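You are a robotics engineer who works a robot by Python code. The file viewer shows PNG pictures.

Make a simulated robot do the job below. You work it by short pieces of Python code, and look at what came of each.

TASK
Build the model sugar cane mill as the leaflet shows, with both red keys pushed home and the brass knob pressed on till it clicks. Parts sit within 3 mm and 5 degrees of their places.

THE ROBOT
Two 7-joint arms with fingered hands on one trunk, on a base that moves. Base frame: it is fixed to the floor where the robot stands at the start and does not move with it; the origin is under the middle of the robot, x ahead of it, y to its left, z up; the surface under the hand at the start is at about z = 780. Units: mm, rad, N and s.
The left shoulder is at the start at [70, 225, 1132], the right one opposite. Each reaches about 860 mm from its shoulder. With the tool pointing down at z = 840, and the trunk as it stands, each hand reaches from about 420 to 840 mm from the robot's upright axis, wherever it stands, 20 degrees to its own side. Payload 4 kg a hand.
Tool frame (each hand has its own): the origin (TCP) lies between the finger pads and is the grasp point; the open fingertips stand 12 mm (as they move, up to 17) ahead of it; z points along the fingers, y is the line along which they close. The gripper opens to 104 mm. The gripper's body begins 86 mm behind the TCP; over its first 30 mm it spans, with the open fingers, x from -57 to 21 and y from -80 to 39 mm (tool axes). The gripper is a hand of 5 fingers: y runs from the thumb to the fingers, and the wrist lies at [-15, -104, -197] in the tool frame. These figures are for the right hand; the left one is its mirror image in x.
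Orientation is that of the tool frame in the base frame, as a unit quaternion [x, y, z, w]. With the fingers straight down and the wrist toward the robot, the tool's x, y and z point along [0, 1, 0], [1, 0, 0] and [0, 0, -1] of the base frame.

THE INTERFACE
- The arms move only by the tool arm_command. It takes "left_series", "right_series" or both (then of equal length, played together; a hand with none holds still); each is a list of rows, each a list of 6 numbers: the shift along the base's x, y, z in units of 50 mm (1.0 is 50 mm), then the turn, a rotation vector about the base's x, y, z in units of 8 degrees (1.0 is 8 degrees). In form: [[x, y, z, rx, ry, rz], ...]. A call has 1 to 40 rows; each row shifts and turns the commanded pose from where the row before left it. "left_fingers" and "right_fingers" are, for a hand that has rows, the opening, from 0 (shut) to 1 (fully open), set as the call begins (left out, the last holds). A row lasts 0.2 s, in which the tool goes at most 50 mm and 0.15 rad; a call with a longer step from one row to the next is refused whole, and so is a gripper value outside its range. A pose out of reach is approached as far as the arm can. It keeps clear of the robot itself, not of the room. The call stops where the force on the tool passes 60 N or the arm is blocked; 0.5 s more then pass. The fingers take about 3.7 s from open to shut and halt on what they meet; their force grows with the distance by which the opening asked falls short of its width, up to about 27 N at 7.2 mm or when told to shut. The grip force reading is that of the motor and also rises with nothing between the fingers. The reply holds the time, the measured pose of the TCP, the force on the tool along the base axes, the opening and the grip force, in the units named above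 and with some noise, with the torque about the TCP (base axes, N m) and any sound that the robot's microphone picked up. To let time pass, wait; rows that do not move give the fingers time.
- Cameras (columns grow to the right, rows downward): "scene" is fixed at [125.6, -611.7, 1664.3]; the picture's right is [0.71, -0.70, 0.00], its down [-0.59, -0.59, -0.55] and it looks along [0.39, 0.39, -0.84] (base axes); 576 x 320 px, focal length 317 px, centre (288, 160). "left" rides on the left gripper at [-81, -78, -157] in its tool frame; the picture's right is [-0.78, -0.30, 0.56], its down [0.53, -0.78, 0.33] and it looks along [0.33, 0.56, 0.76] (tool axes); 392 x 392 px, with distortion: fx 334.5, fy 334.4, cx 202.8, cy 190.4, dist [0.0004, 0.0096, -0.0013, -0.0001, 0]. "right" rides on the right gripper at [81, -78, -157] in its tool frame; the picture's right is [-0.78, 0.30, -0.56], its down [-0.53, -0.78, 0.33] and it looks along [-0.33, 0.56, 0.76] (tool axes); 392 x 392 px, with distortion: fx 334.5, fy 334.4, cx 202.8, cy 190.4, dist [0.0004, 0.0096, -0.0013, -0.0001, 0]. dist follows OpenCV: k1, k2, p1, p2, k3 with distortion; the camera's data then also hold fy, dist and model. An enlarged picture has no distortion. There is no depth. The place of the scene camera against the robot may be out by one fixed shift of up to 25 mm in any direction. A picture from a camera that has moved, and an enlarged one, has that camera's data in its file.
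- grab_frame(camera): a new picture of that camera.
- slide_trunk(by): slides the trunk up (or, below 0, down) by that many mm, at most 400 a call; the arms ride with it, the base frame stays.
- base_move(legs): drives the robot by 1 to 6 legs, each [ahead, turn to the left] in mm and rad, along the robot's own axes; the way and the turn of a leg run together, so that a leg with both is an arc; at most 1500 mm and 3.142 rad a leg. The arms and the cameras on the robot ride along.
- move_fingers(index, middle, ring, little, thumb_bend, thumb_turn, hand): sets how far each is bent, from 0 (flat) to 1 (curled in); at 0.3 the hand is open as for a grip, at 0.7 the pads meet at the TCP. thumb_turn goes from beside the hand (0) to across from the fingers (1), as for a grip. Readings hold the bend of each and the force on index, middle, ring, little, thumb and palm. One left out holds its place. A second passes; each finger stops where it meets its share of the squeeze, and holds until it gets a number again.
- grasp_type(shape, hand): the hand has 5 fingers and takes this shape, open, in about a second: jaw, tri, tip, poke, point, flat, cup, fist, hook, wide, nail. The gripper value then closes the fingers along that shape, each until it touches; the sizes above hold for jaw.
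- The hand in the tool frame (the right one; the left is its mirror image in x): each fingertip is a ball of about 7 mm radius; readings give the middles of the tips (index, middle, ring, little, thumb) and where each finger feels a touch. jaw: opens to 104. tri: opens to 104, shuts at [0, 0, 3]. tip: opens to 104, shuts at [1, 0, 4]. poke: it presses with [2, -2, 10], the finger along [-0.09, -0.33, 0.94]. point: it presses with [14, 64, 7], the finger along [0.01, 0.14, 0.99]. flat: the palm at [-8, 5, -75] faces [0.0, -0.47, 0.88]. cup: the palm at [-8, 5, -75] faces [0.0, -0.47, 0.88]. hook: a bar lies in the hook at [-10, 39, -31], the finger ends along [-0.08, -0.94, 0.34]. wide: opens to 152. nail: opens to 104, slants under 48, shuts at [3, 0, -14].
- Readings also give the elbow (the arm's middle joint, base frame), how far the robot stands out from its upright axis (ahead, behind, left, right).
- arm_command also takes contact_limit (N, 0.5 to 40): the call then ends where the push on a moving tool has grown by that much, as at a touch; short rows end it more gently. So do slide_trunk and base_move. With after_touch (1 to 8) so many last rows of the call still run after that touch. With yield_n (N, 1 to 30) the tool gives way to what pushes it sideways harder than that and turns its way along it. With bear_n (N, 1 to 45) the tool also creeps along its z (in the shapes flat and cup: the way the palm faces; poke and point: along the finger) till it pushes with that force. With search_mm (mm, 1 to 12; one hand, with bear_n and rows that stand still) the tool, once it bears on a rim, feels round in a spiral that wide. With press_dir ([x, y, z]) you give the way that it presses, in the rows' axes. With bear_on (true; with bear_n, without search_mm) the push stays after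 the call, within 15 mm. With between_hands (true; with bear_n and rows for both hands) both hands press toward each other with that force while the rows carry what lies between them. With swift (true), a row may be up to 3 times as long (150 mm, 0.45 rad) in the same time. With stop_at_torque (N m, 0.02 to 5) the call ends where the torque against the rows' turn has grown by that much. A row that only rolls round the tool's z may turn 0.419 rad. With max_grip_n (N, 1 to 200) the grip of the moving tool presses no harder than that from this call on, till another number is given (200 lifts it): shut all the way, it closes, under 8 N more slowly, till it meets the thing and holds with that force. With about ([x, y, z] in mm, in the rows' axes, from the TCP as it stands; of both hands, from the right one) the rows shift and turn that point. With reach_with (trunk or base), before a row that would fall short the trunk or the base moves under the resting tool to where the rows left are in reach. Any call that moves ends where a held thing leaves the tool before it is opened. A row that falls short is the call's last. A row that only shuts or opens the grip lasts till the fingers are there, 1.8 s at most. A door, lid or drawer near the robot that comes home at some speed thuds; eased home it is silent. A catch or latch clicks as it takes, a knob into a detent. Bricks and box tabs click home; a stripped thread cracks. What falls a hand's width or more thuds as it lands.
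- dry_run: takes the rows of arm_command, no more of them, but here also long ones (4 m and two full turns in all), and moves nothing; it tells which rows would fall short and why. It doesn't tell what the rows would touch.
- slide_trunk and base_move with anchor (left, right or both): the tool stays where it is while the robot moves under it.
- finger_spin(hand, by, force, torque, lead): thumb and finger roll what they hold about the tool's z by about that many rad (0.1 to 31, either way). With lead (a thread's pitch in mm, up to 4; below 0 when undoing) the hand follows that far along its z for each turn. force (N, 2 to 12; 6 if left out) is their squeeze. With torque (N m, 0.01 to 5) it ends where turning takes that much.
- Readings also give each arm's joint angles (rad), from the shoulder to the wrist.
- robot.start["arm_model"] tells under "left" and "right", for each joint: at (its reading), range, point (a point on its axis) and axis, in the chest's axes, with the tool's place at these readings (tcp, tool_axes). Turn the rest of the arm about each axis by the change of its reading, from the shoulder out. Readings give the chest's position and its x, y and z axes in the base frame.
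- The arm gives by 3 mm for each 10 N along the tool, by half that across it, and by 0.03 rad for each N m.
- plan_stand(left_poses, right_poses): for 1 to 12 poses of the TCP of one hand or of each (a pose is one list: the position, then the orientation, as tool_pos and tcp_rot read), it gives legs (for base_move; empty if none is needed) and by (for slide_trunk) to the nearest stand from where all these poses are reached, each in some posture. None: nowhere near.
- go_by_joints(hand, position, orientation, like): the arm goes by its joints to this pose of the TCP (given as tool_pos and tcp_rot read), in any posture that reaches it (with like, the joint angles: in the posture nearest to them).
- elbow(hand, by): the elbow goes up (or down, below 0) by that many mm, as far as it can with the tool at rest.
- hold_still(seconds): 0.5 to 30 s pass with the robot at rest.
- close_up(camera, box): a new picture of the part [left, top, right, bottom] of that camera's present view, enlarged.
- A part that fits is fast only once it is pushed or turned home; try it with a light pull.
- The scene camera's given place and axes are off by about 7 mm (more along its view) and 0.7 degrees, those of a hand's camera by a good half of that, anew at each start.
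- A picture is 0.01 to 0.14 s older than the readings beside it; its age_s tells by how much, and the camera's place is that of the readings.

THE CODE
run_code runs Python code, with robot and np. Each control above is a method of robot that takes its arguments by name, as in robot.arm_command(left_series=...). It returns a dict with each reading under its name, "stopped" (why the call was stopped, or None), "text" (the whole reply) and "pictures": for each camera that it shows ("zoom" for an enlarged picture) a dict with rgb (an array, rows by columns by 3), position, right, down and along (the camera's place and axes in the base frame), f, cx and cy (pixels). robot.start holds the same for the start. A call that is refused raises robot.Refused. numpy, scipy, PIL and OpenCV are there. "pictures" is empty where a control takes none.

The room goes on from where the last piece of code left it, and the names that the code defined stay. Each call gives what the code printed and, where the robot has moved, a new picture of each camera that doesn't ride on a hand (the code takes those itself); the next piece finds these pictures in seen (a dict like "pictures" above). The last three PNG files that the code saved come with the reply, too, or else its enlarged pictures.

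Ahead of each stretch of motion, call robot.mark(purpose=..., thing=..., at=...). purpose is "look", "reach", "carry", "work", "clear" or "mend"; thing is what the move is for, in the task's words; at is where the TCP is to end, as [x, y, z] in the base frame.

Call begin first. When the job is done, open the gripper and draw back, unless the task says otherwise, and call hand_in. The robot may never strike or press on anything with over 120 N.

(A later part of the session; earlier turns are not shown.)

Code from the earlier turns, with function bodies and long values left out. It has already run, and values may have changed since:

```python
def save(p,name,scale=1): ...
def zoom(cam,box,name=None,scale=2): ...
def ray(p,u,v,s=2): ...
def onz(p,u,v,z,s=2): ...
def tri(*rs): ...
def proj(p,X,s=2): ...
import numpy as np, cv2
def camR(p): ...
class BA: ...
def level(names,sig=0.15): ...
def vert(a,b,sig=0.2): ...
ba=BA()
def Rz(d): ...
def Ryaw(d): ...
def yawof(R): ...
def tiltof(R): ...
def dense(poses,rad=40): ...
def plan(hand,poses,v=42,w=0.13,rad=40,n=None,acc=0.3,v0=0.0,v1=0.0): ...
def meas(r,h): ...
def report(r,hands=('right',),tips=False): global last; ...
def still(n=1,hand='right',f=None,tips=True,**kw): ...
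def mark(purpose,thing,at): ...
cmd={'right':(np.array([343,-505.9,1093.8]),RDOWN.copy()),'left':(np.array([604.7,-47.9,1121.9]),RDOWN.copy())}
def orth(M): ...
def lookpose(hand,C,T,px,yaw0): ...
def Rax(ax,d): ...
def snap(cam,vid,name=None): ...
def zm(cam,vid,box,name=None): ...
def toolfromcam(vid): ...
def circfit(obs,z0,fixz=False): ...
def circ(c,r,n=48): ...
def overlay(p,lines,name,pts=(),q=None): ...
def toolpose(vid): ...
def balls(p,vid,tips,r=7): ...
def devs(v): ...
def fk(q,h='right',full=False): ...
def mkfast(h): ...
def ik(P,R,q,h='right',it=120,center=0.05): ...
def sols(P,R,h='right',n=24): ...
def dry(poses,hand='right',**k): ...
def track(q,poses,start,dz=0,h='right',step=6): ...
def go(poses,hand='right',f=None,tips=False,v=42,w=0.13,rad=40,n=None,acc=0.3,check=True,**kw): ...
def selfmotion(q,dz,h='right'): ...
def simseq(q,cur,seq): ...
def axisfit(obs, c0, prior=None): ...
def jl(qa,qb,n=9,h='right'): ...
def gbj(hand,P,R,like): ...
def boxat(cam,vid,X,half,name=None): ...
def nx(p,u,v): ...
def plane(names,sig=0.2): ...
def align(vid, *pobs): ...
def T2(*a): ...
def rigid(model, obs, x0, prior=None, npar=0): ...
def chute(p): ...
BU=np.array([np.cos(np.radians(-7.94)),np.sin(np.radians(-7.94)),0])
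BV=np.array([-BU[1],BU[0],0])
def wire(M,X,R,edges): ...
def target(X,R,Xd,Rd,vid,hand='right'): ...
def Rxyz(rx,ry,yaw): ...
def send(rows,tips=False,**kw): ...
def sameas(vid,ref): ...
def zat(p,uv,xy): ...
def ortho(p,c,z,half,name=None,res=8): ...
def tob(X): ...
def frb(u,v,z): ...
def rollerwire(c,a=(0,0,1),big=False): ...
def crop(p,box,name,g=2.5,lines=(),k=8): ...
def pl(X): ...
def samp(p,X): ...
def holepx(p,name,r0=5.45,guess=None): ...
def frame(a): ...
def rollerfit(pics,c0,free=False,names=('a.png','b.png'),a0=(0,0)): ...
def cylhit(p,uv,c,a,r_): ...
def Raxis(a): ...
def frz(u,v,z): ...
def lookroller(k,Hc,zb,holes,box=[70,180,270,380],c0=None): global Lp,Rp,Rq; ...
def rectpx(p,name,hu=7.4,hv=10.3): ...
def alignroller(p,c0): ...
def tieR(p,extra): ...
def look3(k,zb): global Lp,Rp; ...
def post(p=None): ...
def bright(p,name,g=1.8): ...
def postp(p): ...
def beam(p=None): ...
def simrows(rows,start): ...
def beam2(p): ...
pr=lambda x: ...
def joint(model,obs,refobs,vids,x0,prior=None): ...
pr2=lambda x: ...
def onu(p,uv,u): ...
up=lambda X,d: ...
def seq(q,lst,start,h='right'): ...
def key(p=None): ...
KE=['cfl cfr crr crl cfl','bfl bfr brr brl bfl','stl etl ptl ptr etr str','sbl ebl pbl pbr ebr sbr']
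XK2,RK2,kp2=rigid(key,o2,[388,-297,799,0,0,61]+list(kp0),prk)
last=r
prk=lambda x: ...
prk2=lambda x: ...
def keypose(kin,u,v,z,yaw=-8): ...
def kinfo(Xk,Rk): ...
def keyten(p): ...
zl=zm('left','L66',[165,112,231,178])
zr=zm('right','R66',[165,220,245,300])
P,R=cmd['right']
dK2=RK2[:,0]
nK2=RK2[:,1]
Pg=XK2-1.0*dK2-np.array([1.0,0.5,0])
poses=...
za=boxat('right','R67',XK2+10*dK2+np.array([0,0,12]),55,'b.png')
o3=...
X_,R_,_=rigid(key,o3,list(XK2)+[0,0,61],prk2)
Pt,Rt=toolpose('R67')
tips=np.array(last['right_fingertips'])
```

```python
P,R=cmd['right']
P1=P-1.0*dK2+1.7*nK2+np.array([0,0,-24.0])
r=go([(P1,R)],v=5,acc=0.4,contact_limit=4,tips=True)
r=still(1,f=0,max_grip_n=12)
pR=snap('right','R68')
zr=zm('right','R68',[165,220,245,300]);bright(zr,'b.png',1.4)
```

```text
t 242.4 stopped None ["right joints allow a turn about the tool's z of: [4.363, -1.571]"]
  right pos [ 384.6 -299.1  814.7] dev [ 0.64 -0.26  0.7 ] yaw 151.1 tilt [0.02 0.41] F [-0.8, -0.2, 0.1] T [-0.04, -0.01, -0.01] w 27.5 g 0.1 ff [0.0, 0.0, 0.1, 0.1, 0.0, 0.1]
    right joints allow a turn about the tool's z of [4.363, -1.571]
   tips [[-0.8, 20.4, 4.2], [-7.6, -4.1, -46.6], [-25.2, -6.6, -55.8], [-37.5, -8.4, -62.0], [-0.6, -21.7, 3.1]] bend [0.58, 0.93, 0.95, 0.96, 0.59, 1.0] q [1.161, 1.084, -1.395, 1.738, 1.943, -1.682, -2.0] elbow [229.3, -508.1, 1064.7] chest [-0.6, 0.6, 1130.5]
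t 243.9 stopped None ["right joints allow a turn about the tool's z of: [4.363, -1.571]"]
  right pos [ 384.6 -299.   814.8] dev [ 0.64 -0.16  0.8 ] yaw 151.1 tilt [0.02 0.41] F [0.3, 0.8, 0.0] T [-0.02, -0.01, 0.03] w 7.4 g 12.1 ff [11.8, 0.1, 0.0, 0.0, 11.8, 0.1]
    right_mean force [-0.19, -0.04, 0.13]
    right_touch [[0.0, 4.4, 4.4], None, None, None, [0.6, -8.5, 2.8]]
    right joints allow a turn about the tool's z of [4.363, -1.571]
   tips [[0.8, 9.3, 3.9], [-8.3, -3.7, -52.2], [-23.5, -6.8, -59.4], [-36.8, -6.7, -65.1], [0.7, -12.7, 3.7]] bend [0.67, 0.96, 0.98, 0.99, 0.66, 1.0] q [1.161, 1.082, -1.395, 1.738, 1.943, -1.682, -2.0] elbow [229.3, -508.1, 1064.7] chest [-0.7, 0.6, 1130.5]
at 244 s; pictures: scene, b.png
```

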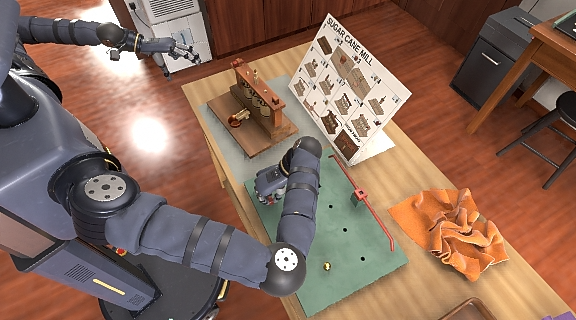

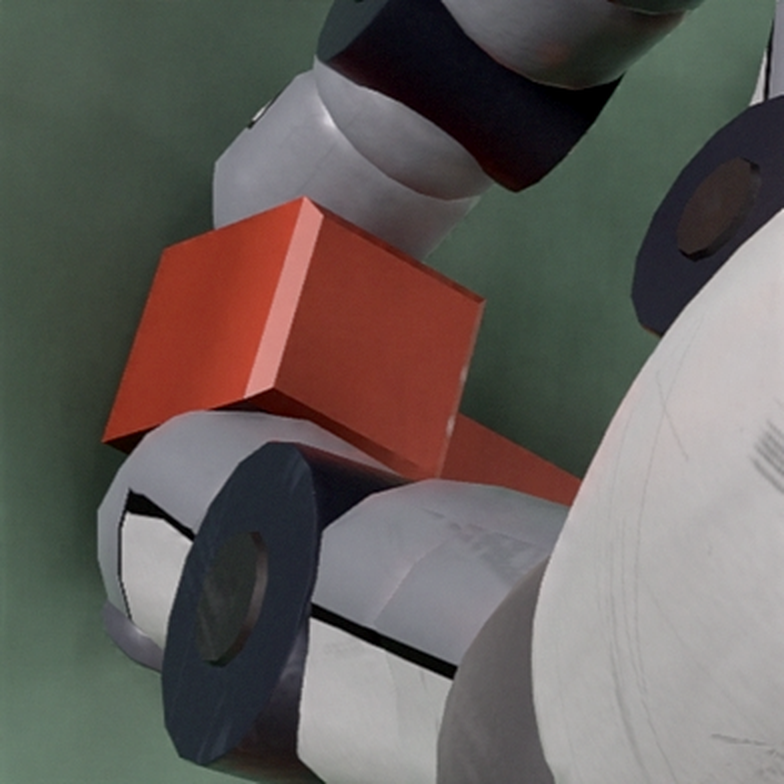

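```python
kobs={'crl':(304,196),'cfl':(486,300),'crr':(242,398),'brr':(102,442),'brl':(164,250),'trr':(273,388),'trl':(322,210),('cfl','cfr'):[(442,475)],('stl','etl'):[(460,412),(582,481)]}
X_,R_,_=rigid(key,[(zr,kobs)],list(XK2)+[0,0,61],lambda x:np.r_[(x[2]-799.3)/.5])
Pt,Rt=toolpose('R68');tips=np.array(last['right_fingertips'])
for i in (0,4): print(i,'in key frame',R_.T@(Pt+Rt@tips[i]-X_))
kin=(Rt.T@(X_-Pt),Rt.T@R_);print(kin)
hp=keypose(kin,-51,-107.4,932.0);print(hp,yawof(hp[1]))
P,R=cmd['right']
poses=[(up(P,30),R),(np.array([440,-215,905.]),Ryaw(120)),(hp[0]-35*BU+np.array([0,0,2]),hp[1]),hp]
print(track(last['right_joint angles'],poses,cmd['right']))
ang=np.degrees(np.arccos(-hp[1][2,2]));print('tilt',ang)
if ang<6:
    mark('carry','red key',frz(-14,-107.4,944))
    r=go(poses,v=32,rad=25,acc=0.2,tips=True)
    pR=snap('right','R69','c.png');pL=snap('left','L69');sameas('L69','L50')
    zl=zm('left','L69',[310,8,392,90]);bright(zl,'a.png',1.6)
    zr=zm('right','R69',[165,220,245,300]);bright(zr,'b.png',1.6)
```

```text
pos [ 387.32 -296.59  800.  ] rx,ry,yaw [-1.61 -0.31 64.32] par [] 
   sd [0.11 0.36 0.53 0.43 0.27 0.24] max res px 5.2
0 in key frame [-1.8  10.    9.98]
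4 in key frame [ -2.91 -11.98   9.81]
(array([-1.23, -0.75, 13.78]), array([[-1.  ,  0.06, -0.03],
       [ 0.05,  1.  ,  0.02],
       [ 0.03,  0.01, -1.  ]]))
(array([539.52, -96.23, 945.74]), array([[-0.98,  0.19,  0.03],
       [ 0.19,  0.98,  0.01],
       [-0.03,  0.02, -1.  ]])) 78.86405909395113
(array([ 1.43,  0.75, -1.35,  1.68,  1.77, -1.1 , -0.52]), np.float64(0.3), np.float64(0.002), array([ 323., -435., 1102.]))
tilt 2.0525415943223746
t 247.8 stopped None ["right joints allow a turn about the tool's z of: [3.316, -2.443]"]
  right pos [539.7 -97.5 947. ] dev [ 0.18 -1.27  1.26] yaw 78.9 tilt [2.45 0.34] F [-0.7, 0.9, 0.6] T [0.01, 0.03, 0.0] w 6.5 g 12.0 ff [12.0, 0.1, 0.0, 0.1, 11.9, 0.0]
    right_touch [[1.0, 5.0, 4.1], None, None, None, [0.2, -7.7, 3.2]]
    right joints allow a turn about the tool's z of [3.316, -2.443]
   tips [[0.8, 9.3, 3.9], [-6.8, -2.9, -58.4], [-25.5, -3.9, -66.3], [-37.3, -4.6, -71.0], [0.7, -12.7, 3.7]] bend [0.67, 1.0, 1.0, 1.0, 0.66, 1.0] q [1.452, 0.745, -1.361, 1.679, 1.773, -1.105, -0.518] elbow [322.6, -432.9, 1100.2] chest [0.3, 0.0, 1128.1]
at 248 s; pictures: scene, c.png, a.png, b.png
```

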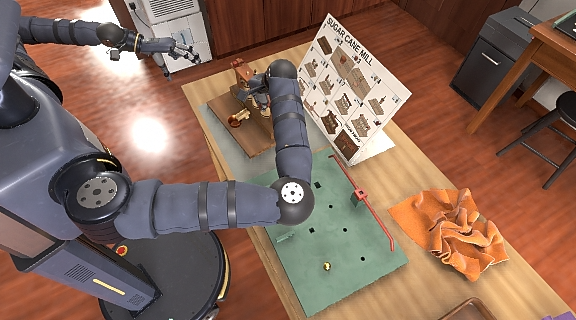

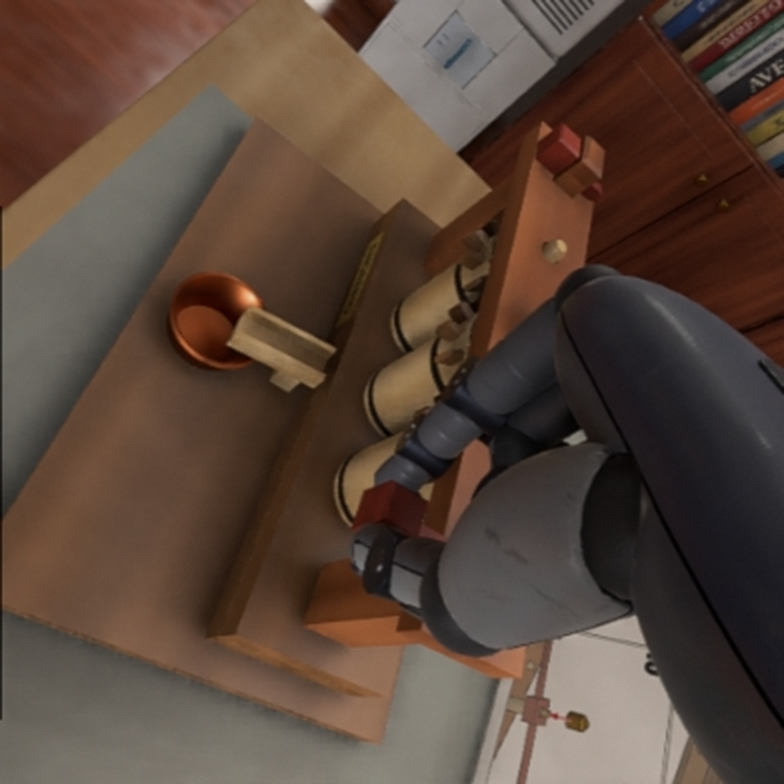

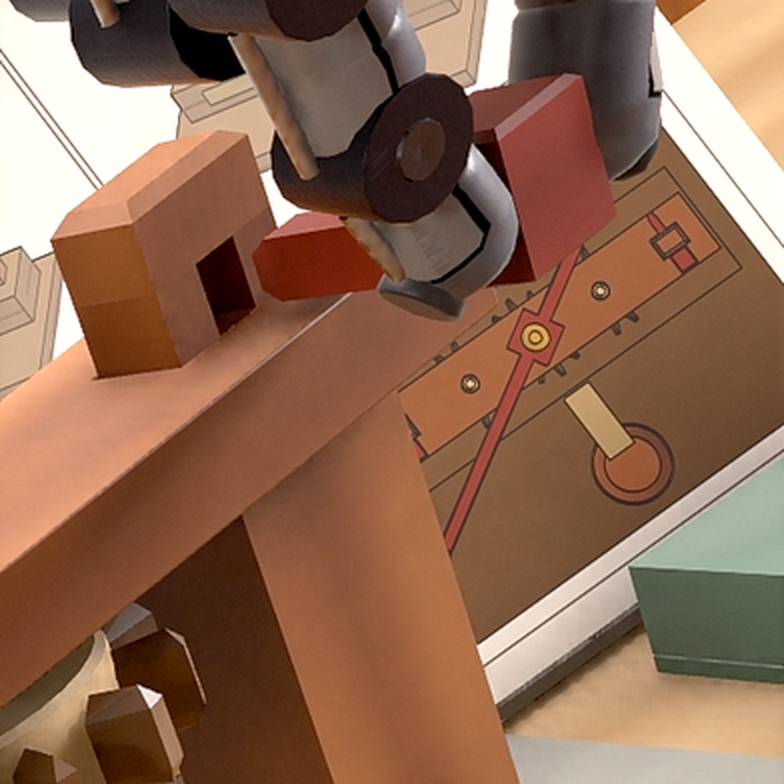

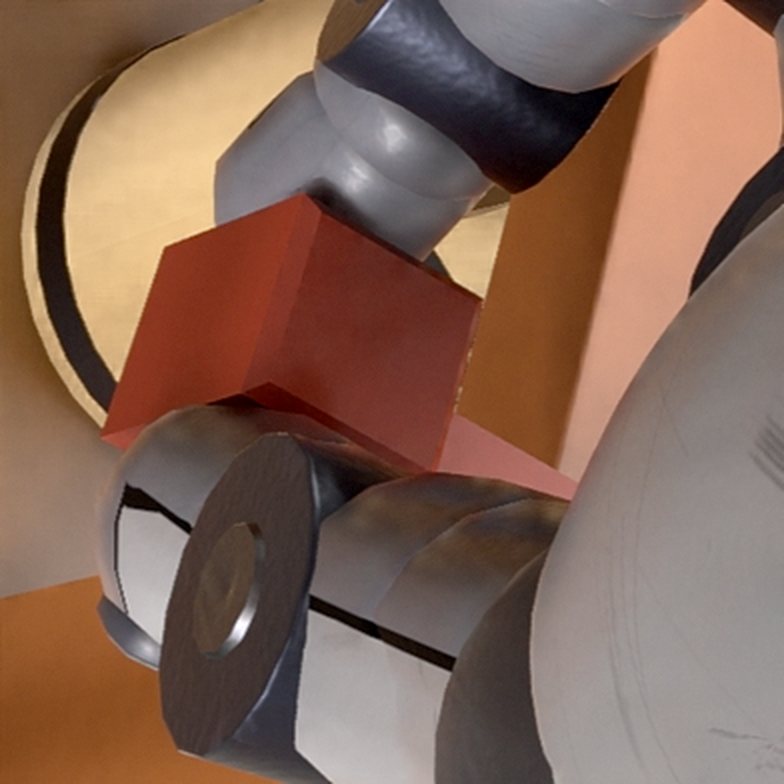

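```python
ba.pts['B_tbr']=frz(21.9,-131.2,928.6);ba.pts['B_bfr']=frz(-21.9,-131.2,914.8);ba.pts['B_tfr']=frz(-21.9,-131.2,928.6);ba.pts['B_bbr']=frz(21.9,-131.2,914.8)
zr2=zm('right','R69',[95,210,275,390])
ref=[ba.pts[k] for k in ba.pts if k.startswith(('blk','pl_','lab','tip','B_'))]
overlay(zr2,[],'a.png',pts=ref);bright(zr2,'b.png',1.3)
zr3=zm('right','R69',[240,45,330,135]);bright(zr3,'c.png',1.3)
```

```text
at 248 s; pictures: a.png, b.png, c.png
```

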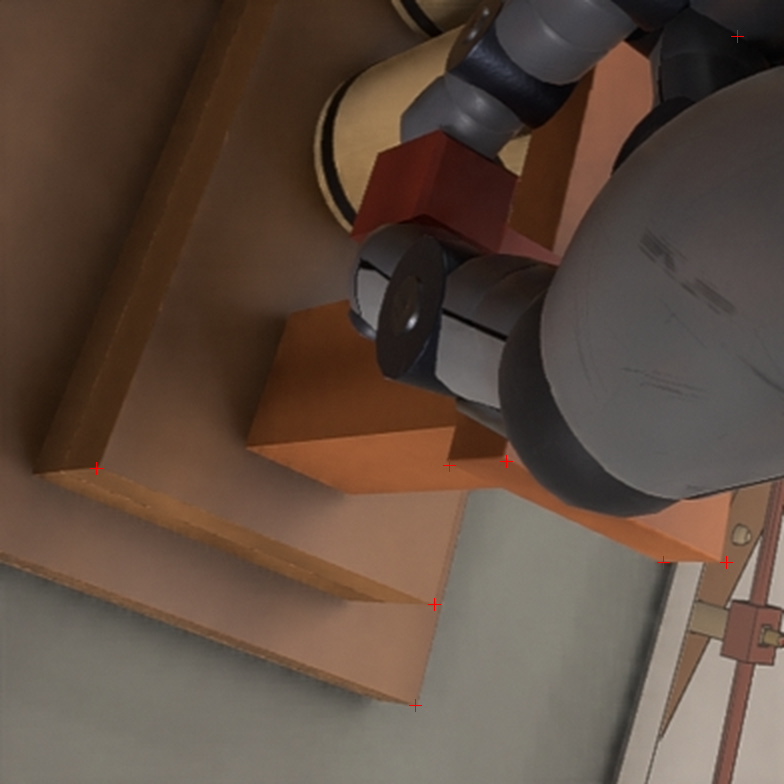

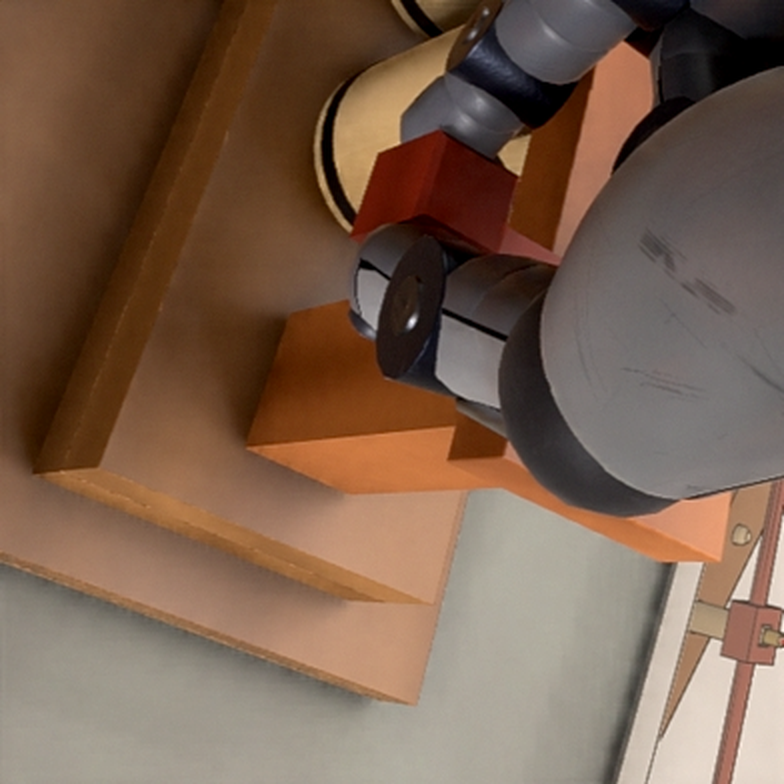

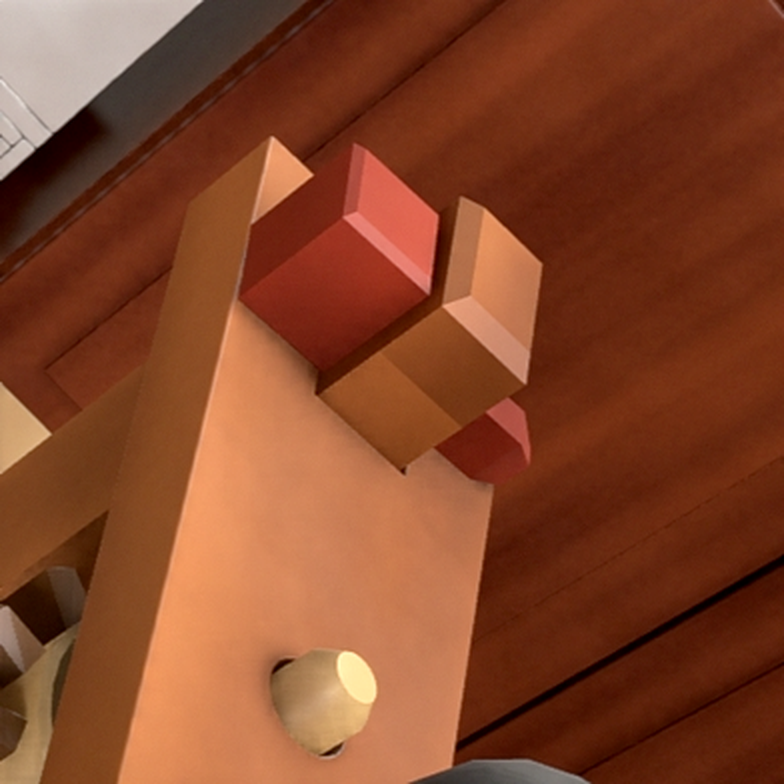

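```python
kobs={'crl':(304,193),'cfl':(483,299),'crr':(240,394),'brr':(100,437),'brl':(164,247),'trr':(270,382),'trl':(322,208),('cfl','cfr'):[(438,470)],('stl','etl'):[(456,412),(577,482)]}
oL=[(zl,{'crl':(497,143),'crr':(583,76),'brr':(616,216),'brl':(533,283),'etl':(271,237),'etr':(300,213),'ebl':(283,301),'ptl':(251,255),'pbl':(261,288)})]
refo=[(zl,{'TR_cfr':(248,134),'TR_cfl':(134,224)}),(zr2,{'blk_fr':(99,469),'blk_br':(435,604),'pl_br':(415,705),'B_tbr':(722,561),'B_tfr':(504,456),'B_bfr':(448,460)}),(zr3,{'tipL':(356,679),'B_tfl':(272,136)})]
Xk,Rk,_=joint(key,oL+[(zr,kobs)],refo,['R69','L69'],list(frz(-51,-107,932))+[0,0,-8]);kinfo(Xk,Rk)
print('hole top',onu(zl,(195,264),-7),onu(zl,(233,235),-7),'bottom',onu(zl,(221,335),-7),onu(zl,(257,308),-7))
overlay(zl,wire(key(),Xk,Rk,KE),'a.png')
```

```text
pos [542.45 -97.11 930.83] mill [ -49.61 -107.25  102.06] rx,ry,yaw [-0.12 -0.73 -8.95] par [] 
  sd [0.17 0.17 0.17 0.27 0.23 0.18] max res 7.6 dv [ 0.15 -1.32  1.71  0.42  2.65  5.35 -1.18  0.3  -0.28  0.07  1.58  2.89]
origin [ -49.61 -107.25] 930.83 tip bottom [ -13.42 -107.89] 931.3 yaw -0.95 pitch(tip up) 0.74 roll(left up) -0.00
hole top [  -7.   -103.94  937.87] [  -7.   -110.64  937.76] bottom [  -7.   -104.23  928.46] [  -7.   -110.63  928.28]
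at 248 s; pictures: a.png
```

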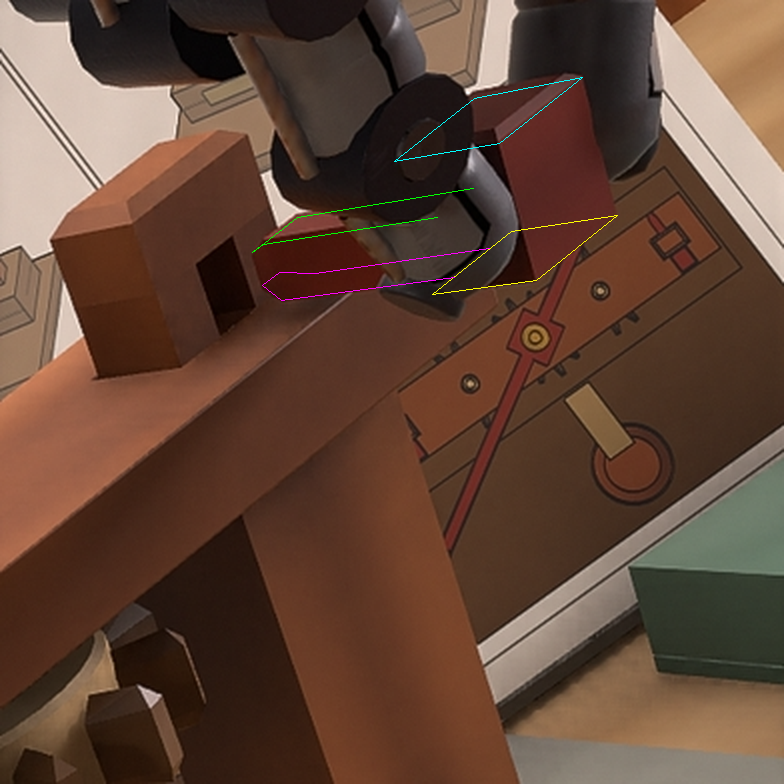

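```python
tg=target(Xk,Rk,frz(-45.5,-107.6,929.8),Rz(-8),'R69');print(tg[0]-cmd['right'][0])
mark('work','red key',tg[0]+31.5*BU)
r=go([tg,(tg[0]+31.5*BU,tg[1])],v=3,rad=1,acc=0.3,contact_limit=4,tips=True)
print((cmd['right'][0]-tg[0])@BU,[l for l in r['text'].split('\n') if not l.startswith(('left_','right_','chest','trunk','robot','stands','clock'))])
pR=snap('right','R70');pL=snap('left','L70','c.png');sameas('L70','L69')
zl=zm('left','L70',[300,0,382,82]);bright(zl,'a.png',1.6)
zr=zm('right','R70',[165,220,245,300]);bright(zr,'b.png',1.6)
```

```text
[ 4.19 -0.97 -1.01]
t 251.1 stopped None ["right joints allow a turn about the tool's z of: [3.665, -2.269]"]
  right pos [574.8 -99.6 945.4] dev [-0.11  1.95  0.66] yaw 79.8 tilt [1.33 0.69] F [-0.1, -1.1, 0.6] T [0.0, 0.02, -0.02] w 6.5 g 12.1 ff [11.8, 0.0, 0.0, 0.0, 12.1, 0.1]
    right_touch [[1.3, 5.3, 4.3], None, None, None, [0.3, -8.3, 2.3]]
    right joints allow a turn about the tool's z of [3.665, -2.269]
   tips [[0.8, 9.3, 3.9], [-6.8, -2.9, -58.4], [-25.5, -3.9, -66.3], [-37.3, -4.6, -71.0], [0.7, -12.7, 3.7]] bend [0.67, 1.0, 1.0, 1.0, 0.66, 1.0] q [1.445, 0.67, -1.337, 1.492, 1.824, -1.162, -0.648] elbow [338.4, -415.7, 1101.6] chest [0.4, 0.2, 1128.1]
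31.4999999999953 ["right joints allow a turn about the tool's z of: [3.665, -2.269]"]
at 251 s; pictures: scene, c.png, a.png, b.png
```

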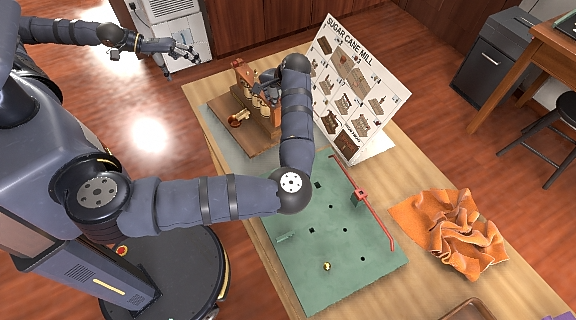

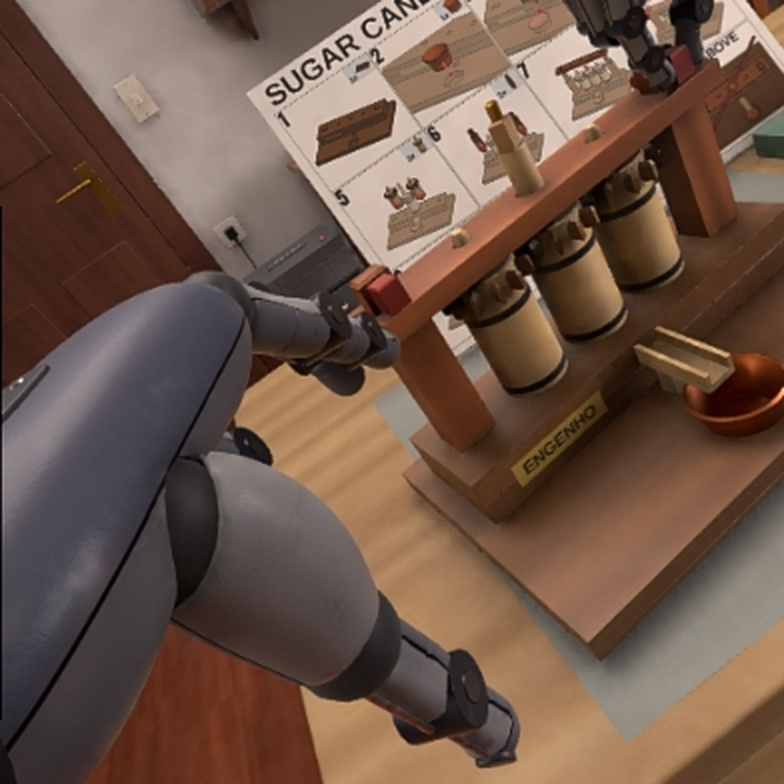

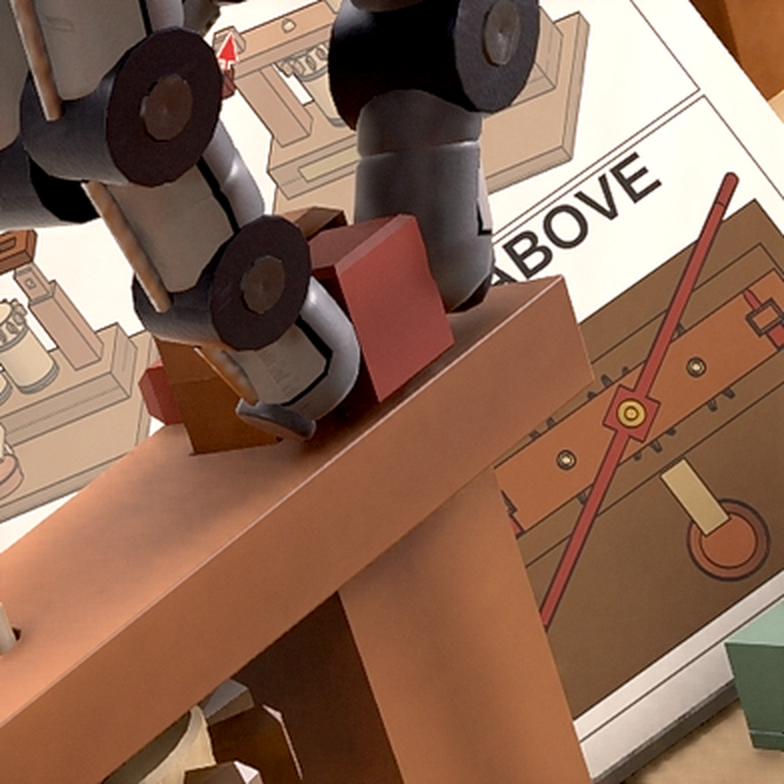

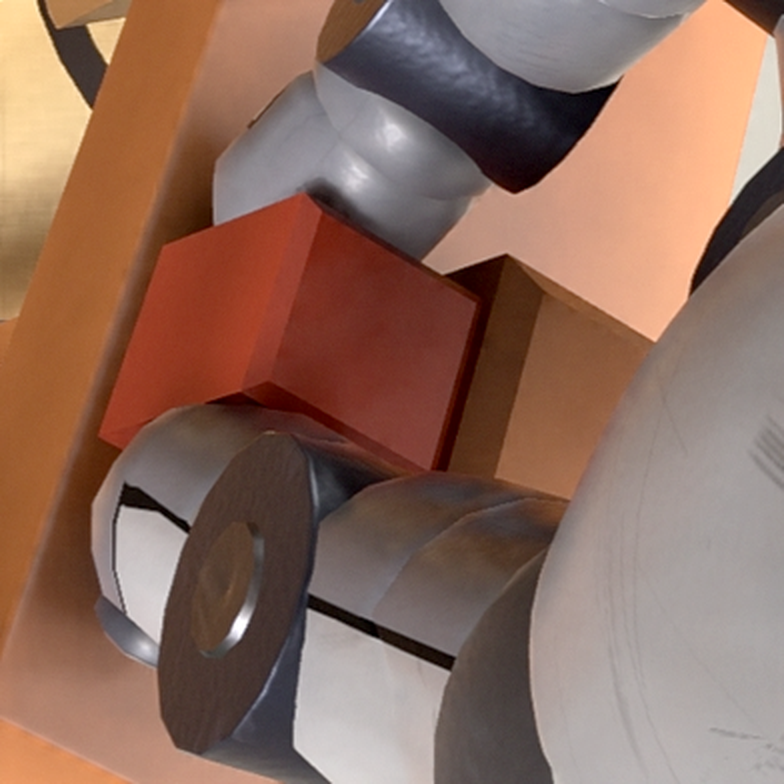

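```python
oL=[(zl,{'crl':(335,273),'crr':(415,217),'brr':(454,344),'brl':(380,402),'Tcfr':(345,211),'Ttfr':(314,208)})]
oR=[(zr,{'crl':(303,193),'cfl':(481,299),'crr':(240,394),'brr':(98,437),'brl':(164,247),'trr':(269,381),'trl':(322,208),'Tcfl':(508,255),'Ttfl':(543,292),('Tcfl','Tcfr'):[(445,470)],('Ttfl','Ttfr'):[(494,478)]})]
Xk,Rk,gp=joint(keyten,oL+oR,[],['R70','L70'],list(frz(-15,-108,930))+[0,0,-8,1,0,0]);kinfo(Xk,Rk)
zl2=zm('left','L70',[165,112,231,178]);bright(zl2,'a.png',1.6)
```

```text
pos [576.44 -99.96 931.  ] mill [ -15.55 -105.38  102.23] rx,ry,yaw [ 0.14  0.77 -8.38] par [ 0.46 -0.68 -1.08] 
  sd [1.07 1.09 1.09 0.35 0.42 0.36 0.19 0.21 0.22] max res 6.7 dv [-0.13 -0.01  0.41  1.25 -0.1   0.09  0.13  0.01 -0.41  0.23  0.76  0.41]
origin [ -15.55 -105.38] 931.0 tip bottom [  20.65 -105.66] 930.51 yaw -0.38 pitch(tip up) -0.78 roll(left up) 0.03
at 251 s; pictures: a.png
```

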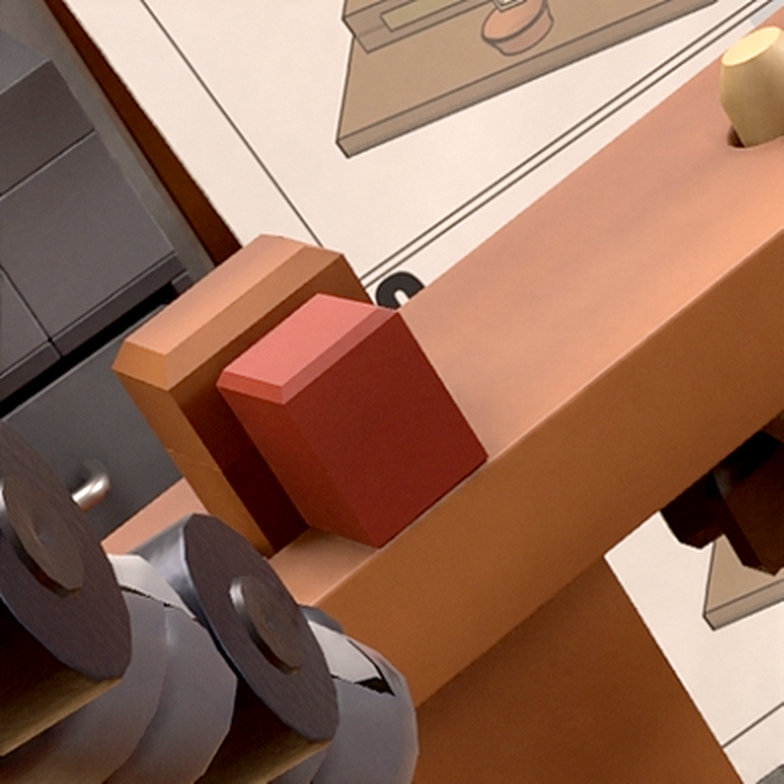

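```python
def extra(r): return [l for l in r['text'].split('\n') if not l.startswith(('left_','right','chest','trunk','robot','stands','clock'))]
P,R=cmd['right'];Pk0=P.copy()
r=go([(P+2.5*BU,R)],v=1.2,acc=0.5,contact_limit=4);print(extra(r))
zr=zm('right','R71',[165,220,245,300]);bright(zr,'a.png',1.6)
zl=zm('left','L71',[300,0,382,82]);zl71=zl
r=go([(P-3.0*BU,R)],v=1.5,acc=0.5,contact_limit=4);print(extra(r))
zr=zm('right','R72',[165,220,245,300]);bright(zr,'b.png',1.6)
zl=zm('left','L72',[300,0,382,82]);bright(zl,'c.png',1.6)
```

```text
t 252.2 stopped None ["right joints allow a turn about the tool's z of: [3.665, -2.094]"]
  right pos [ 577.8 -100.5  945.8] dev [0.41 1.4  1.06] yaw 79.8 tilt [1.33 0.69] F [0.6, 0.4, 0.9] T [0.01, -0.01, 0.01] w 6.8 g 11.7 ff [12.1, 0.0, 0.0, 0.1, 12.0, 0.0]
    right_touch [[0.9, 5.1, 4.5], None, None, None, [0.0, -8.3, 3.5]]
    right joints allow a turn about the tool's z of [3.665, -2.094]
[]
t 253.8 stopped None ["right joints allow a turn about the tool's z of: [3.84, -2.269]"]
  right pos [573.6 -99.1 946.2] dev [1.66 2.04 1.46] yaw 79.8 tilt [1.33 0.69] F [0.0, -0.6, -0.6] T [0.0, 0.0, -0.03] w 6.7 g 11.8 ff [11.7, 0.0, 0.1, 0.0, 11.6, 0.0]
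    right_touch [[0.2, 5.4, 4.1], None, None, None, [0.6, -8.3, 3.2]]
    right joints allow a turn about the tool's z of [3.84, -2.269]
[]
at 254 s; pictures: scene, a.png, b.png, c.png
```

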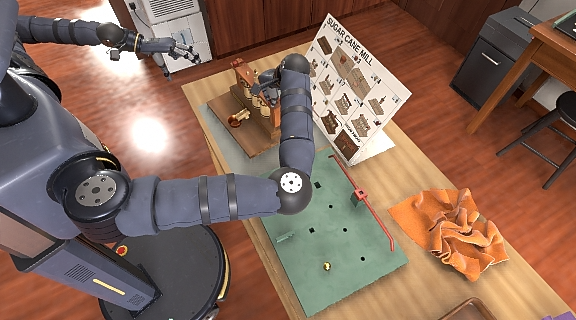

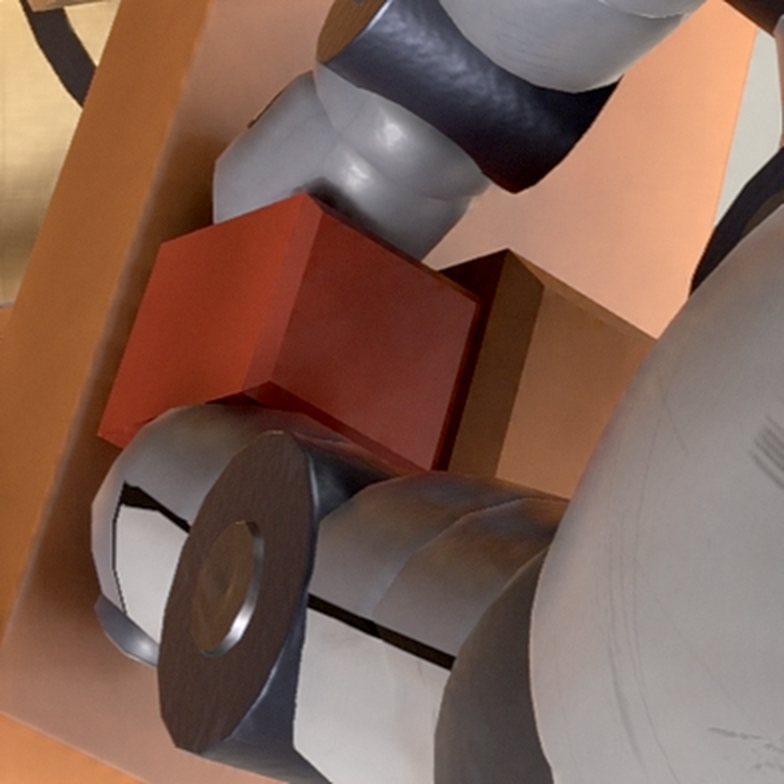

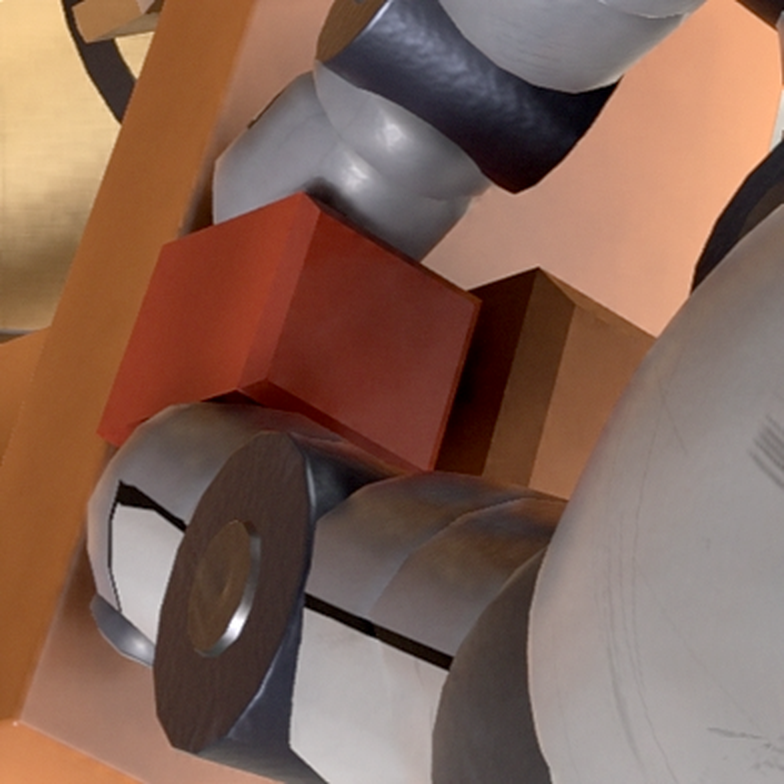

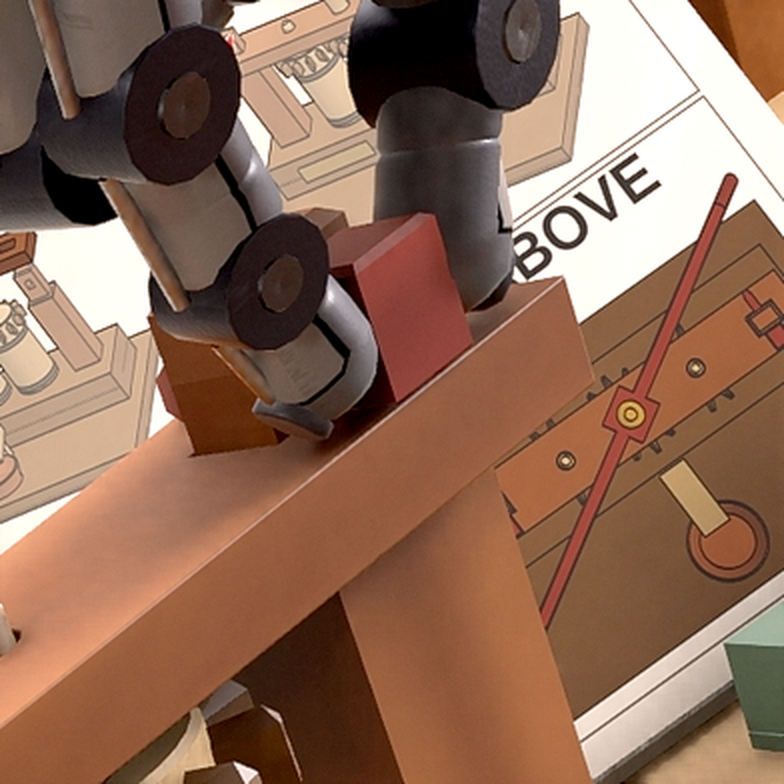

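```python
P,R=cmd['right']
r=go([(Pk0+1.0*BU,R)],v=2,acc=0.5,contact_limit=4);print(extra(r))
r=still(1,f=40)
Rsq=Rax(BV,-8.5)@Ryaw(-8)
print('tool y',Rsq[:,1])
tips=np.array(last['right_fingertips'])
def sqpose(v,dz=0):
    # index centre at z=945.3, pinch centred at u=-7.5
    X=frz(-7.5,v,0)-Rsq@np.array([-0.7,-1.0,3.6]);X[2]=945.3-(Rsq@np.array([-0.8,20.0,4.2]))[2]+dz
    return X-np.array([0.6,0.8,0])
print(sqpose(-107.4))
P,R=cmd['right']
poses=[(up(P,22),R),(sqpose(-107.4,22),Rsq),(sqpose(-107.4,9),Rsq)]
print(track(last['right_joint angles'],poses,cmd['right']),dry(poses,rad=4))
for Pp,Rp in simrows(plan('right',poses,rad=4),cmd['right']): print([np.r_[tob(Pp+Rp@tips[i])[:2],(Pp+Rp@tips[i])[2]].round(0) for i in (0,4)])
```

```text
t 254.9 stopped None ["right joints allow a turn about the tool's z of: [3.665, -2.094]"]
  right pos [ 576.9 -100.2  945.9] dev [1.   1.49 1.16] yaw 79.7 tilt [1.33 0.69] F [-0.6, 0.2, 0.3] T [0.03, 0.05, -0.04] w 6.7 g 12.0 ff [11.6, 0.0, 0.1, 0.0, 11.6, 0.0]
    right_touch [[0.5, 4.5, 4.1], None, None, None, [0.8, -8.1, 3.7]]
    right joints allow a turn about the tool's z of [3.665, -2.094]
[]
t 256.6 stopped None ["right joints allow a turn about the tool's z of: [3.665, -2.094]"]
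  right pos [ 576.9 -100.   945.8] dev [1.   1.69 1.06] yaw 79.8 tilt [1.33 0.69] F [0.6, -0.3, 0.8] T [-0.03, 0.03, -0.01] w 39.7 g 0.0 ff [0.0, 0.0, 0.1, 0.1, 0.0, 0.0]
    right_mean force [-0.05, -0.03, 0.22]
    right joints allow a turn about the tool's z of [3.665, -2.094]
   tips [[-0.2, 28.6, 3.9], [-8.6, -4.8, -48.2], [-25.0, -5.8, -57.0], [-35.9, -8.9, -62.3], [0.1, -27.9, 3.2]] bend [0.54, 0.93, 0.96, 0.96, 0.54, 1.0] q [1.436, 0.667, -1.337, 1.485, 1.819, -1.157, -0.654] elbow [340.1, -414.6, 1100.0] chest [-0.0, 0.5, 1133.2]
tool y [ 0.98 -0.14  0.15]
[ 584.08 -103.24  946.5 ]
16 every row is in reach
(array([ 1.55,  0.6 , -1.53,  1.92,  0.77, -1.51,  1.47]), np.float64(0.49), np.float64(0.032), array([ 353., -395., 1126.])) True
[array([-14., -79., 948.]), array([ -17., -135.,  948.])]
[array([-14., -79., 961.]), array([ -18., -135.,  960.])]
[array([-10., -79., 962.]), array([ -20., -135.,  962.])]
[array([ -6., -80., 963.]), array([ -22., -134.,  962.])]
[array([ -2., -81., 964.]), array([ -25., -133.,  962.])]
[array([  2., -83., 965.]), array([ -27., -131.,  962.])]
[array([  6., -85., 966.]), array([ -29., -129.,  962.])]
[array([  9., -87., 966.]), array([ -31., -127.,  962.])]
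[array([ 12., -90., 967.]), array([ -33., -124.,  962.])]
[array([ 15., -93., 967.]), array([ -34., -121.,  962.])]
[array([ 17., -97., 967.]), array([ -35., -118.,  961.])]
[array([  19., -100.,  967.]), array([ -35., -115.,  961.])]
[array([  20., -104.,  967.]), array([ -35., -111.,  960.])]
[array([  21., -106.,  967.]), array([ -35., -109.,  959.])]
[array([  21., -108.,  963.]), array([ -35., -107.,  955.])]
[array([  21., -108.,  956.]), array([ -35., -107.,  948.])]
at 257 s; pictures: scene
```

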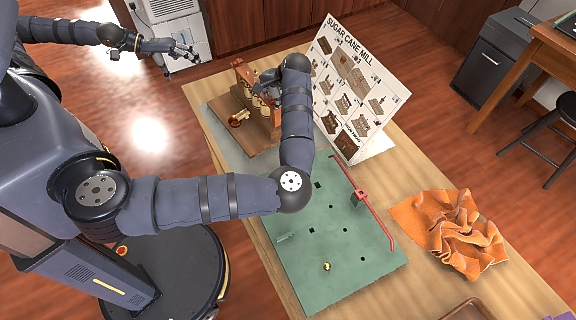

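```python
poses=[(sqpose(-107.4,4),Rsq)]
for Pp,Rp in simrows(plan('right',poses,w=0.145),cmd['right']): print([np.r_[tob(Pp+Rp@tips[i])[:2],(Pp+Rp@tips[i])[2]].round(0) for i in (0,4)])
mark('work','red key',sqpose(-107.4))
r=go(poses,w=0.145,tips=True)
pR=snap('right','R73','b.png');pL=snap('left','L73');sameas('L73','L69')
zl=zm('left','L73',[292,0,374,82]);bright(zl,'a.png',1.6)
```

```text
[array([-13., -79., 942.]), array([ -18., -135.,  941.])]
[array([-11., -79., 942.]), array([ -19., -135.,  941.])]
[array([ -7., -80., 943.]), array([ -22., -134.,  941.])]
[array([ -3., -81., 944.]), array([ -25., -133.,  942.])]
[array([  2., -83., 944.]), array([ -27., -131.,  942.])]
[array([  6., -85., 945.]), array([ -29., -129.,  942.])]
[array([  9., -88., 946.]), array([ -31., -126.,  942.])]
[array([ 13., -91., 947.]), array([ -33., -124.,  942.])]
[array([ 15., -94., 948.]), array([ -34., -120.,  942.])]
[array([ 18., -98., 949.]), array([ -35., -117.,  943.])]
[array([  20., -101.,  950.]), array([ -35., -113.,  943.])]
[array([  21., -105.,  950.]), array([ -35., -110.,  943.])]
[array([  21., -107.,  951.]), array([ -35., -108.,  943.])]
[array([  21., -108.,  951.]), array([ -35., -107.,  943.])]
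t 259.9 stopped None ["right joints allow a turn about the tool's z of: [1.92, -3.84]"]
  right pos [ 584.2 -102.1  951.5] dev [0.12 1.14 1.  ] yaw -8.3 tilt [ 8.4 -1.5] F [0.3, 0.3, -0.3] T [0.0, -0.02, 0.01] w 39.8 g 0.0 ff [0.0, 0.0, 0.0, 0.0, 0.1, 0.0]
    right joints allow a turn about the tool's z of [1.92, -3.84]
   tips [[-0.2, 28.6, 3.9], [-8.5, -3.7, -46.9], [-25.1, -7.2, -54.8], [-35.9, -8.9, -62.3], [0.1, -27.9, 3.2]] bend [0.54, 0.93, 0.95, 0.96, 0.54, 1.0] q [1.51, 0.59, -1.489, 1.913, 0.749, -1.541, 1.45] elbow [354.1, -395.0, 1112.5] chest [0.5, -0.1, 1129.1]
at 260 s; pictures: scene, b.png, a.png
```

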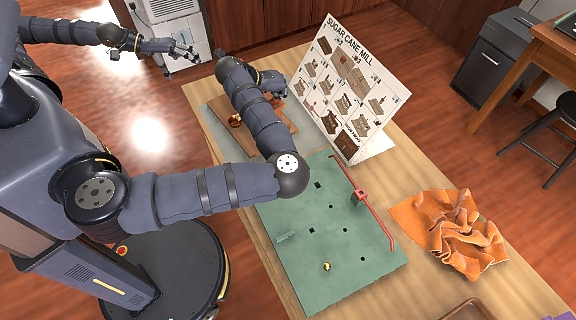

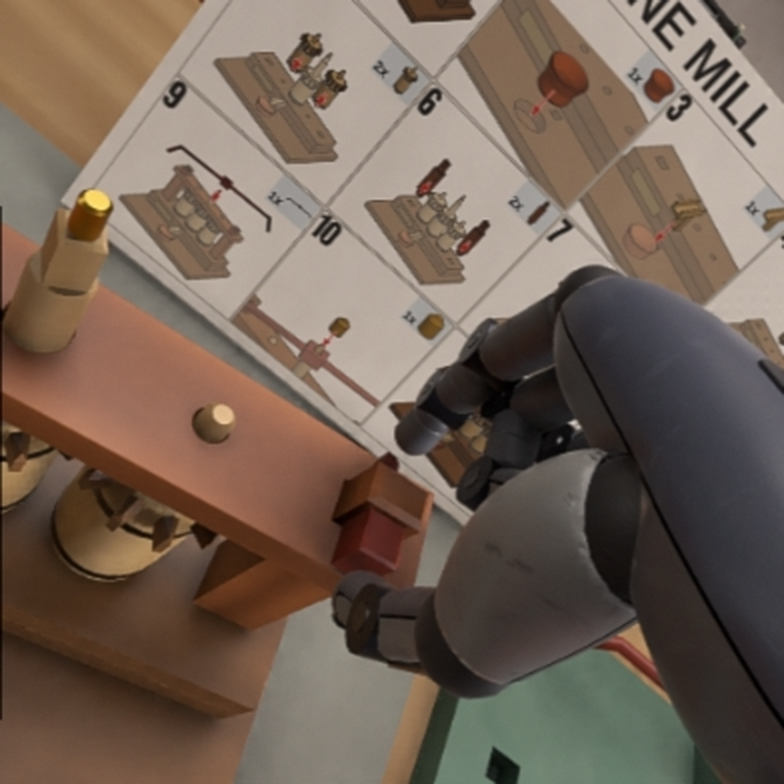

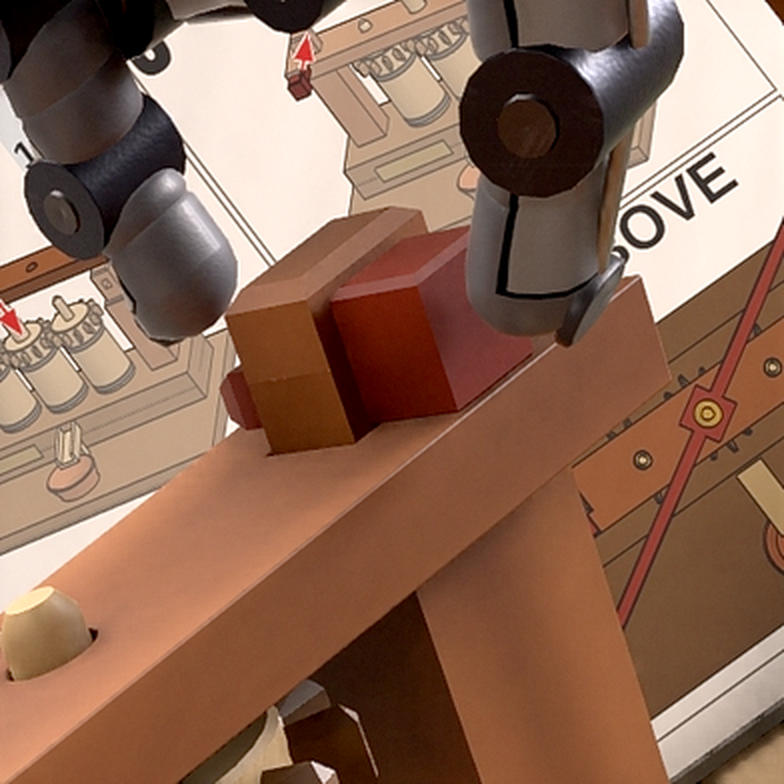

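```python
zr=zm('right','R73',[150,200,250,300]);bright(zr,'b.png',1.6)
zsh=zm('right','R73',[0,85,100,185]);bright(zsh,'c.png',1.2);pR73=pR
zl73=zl
```

```text
at 260 s; pictures: b.png, c.png
```

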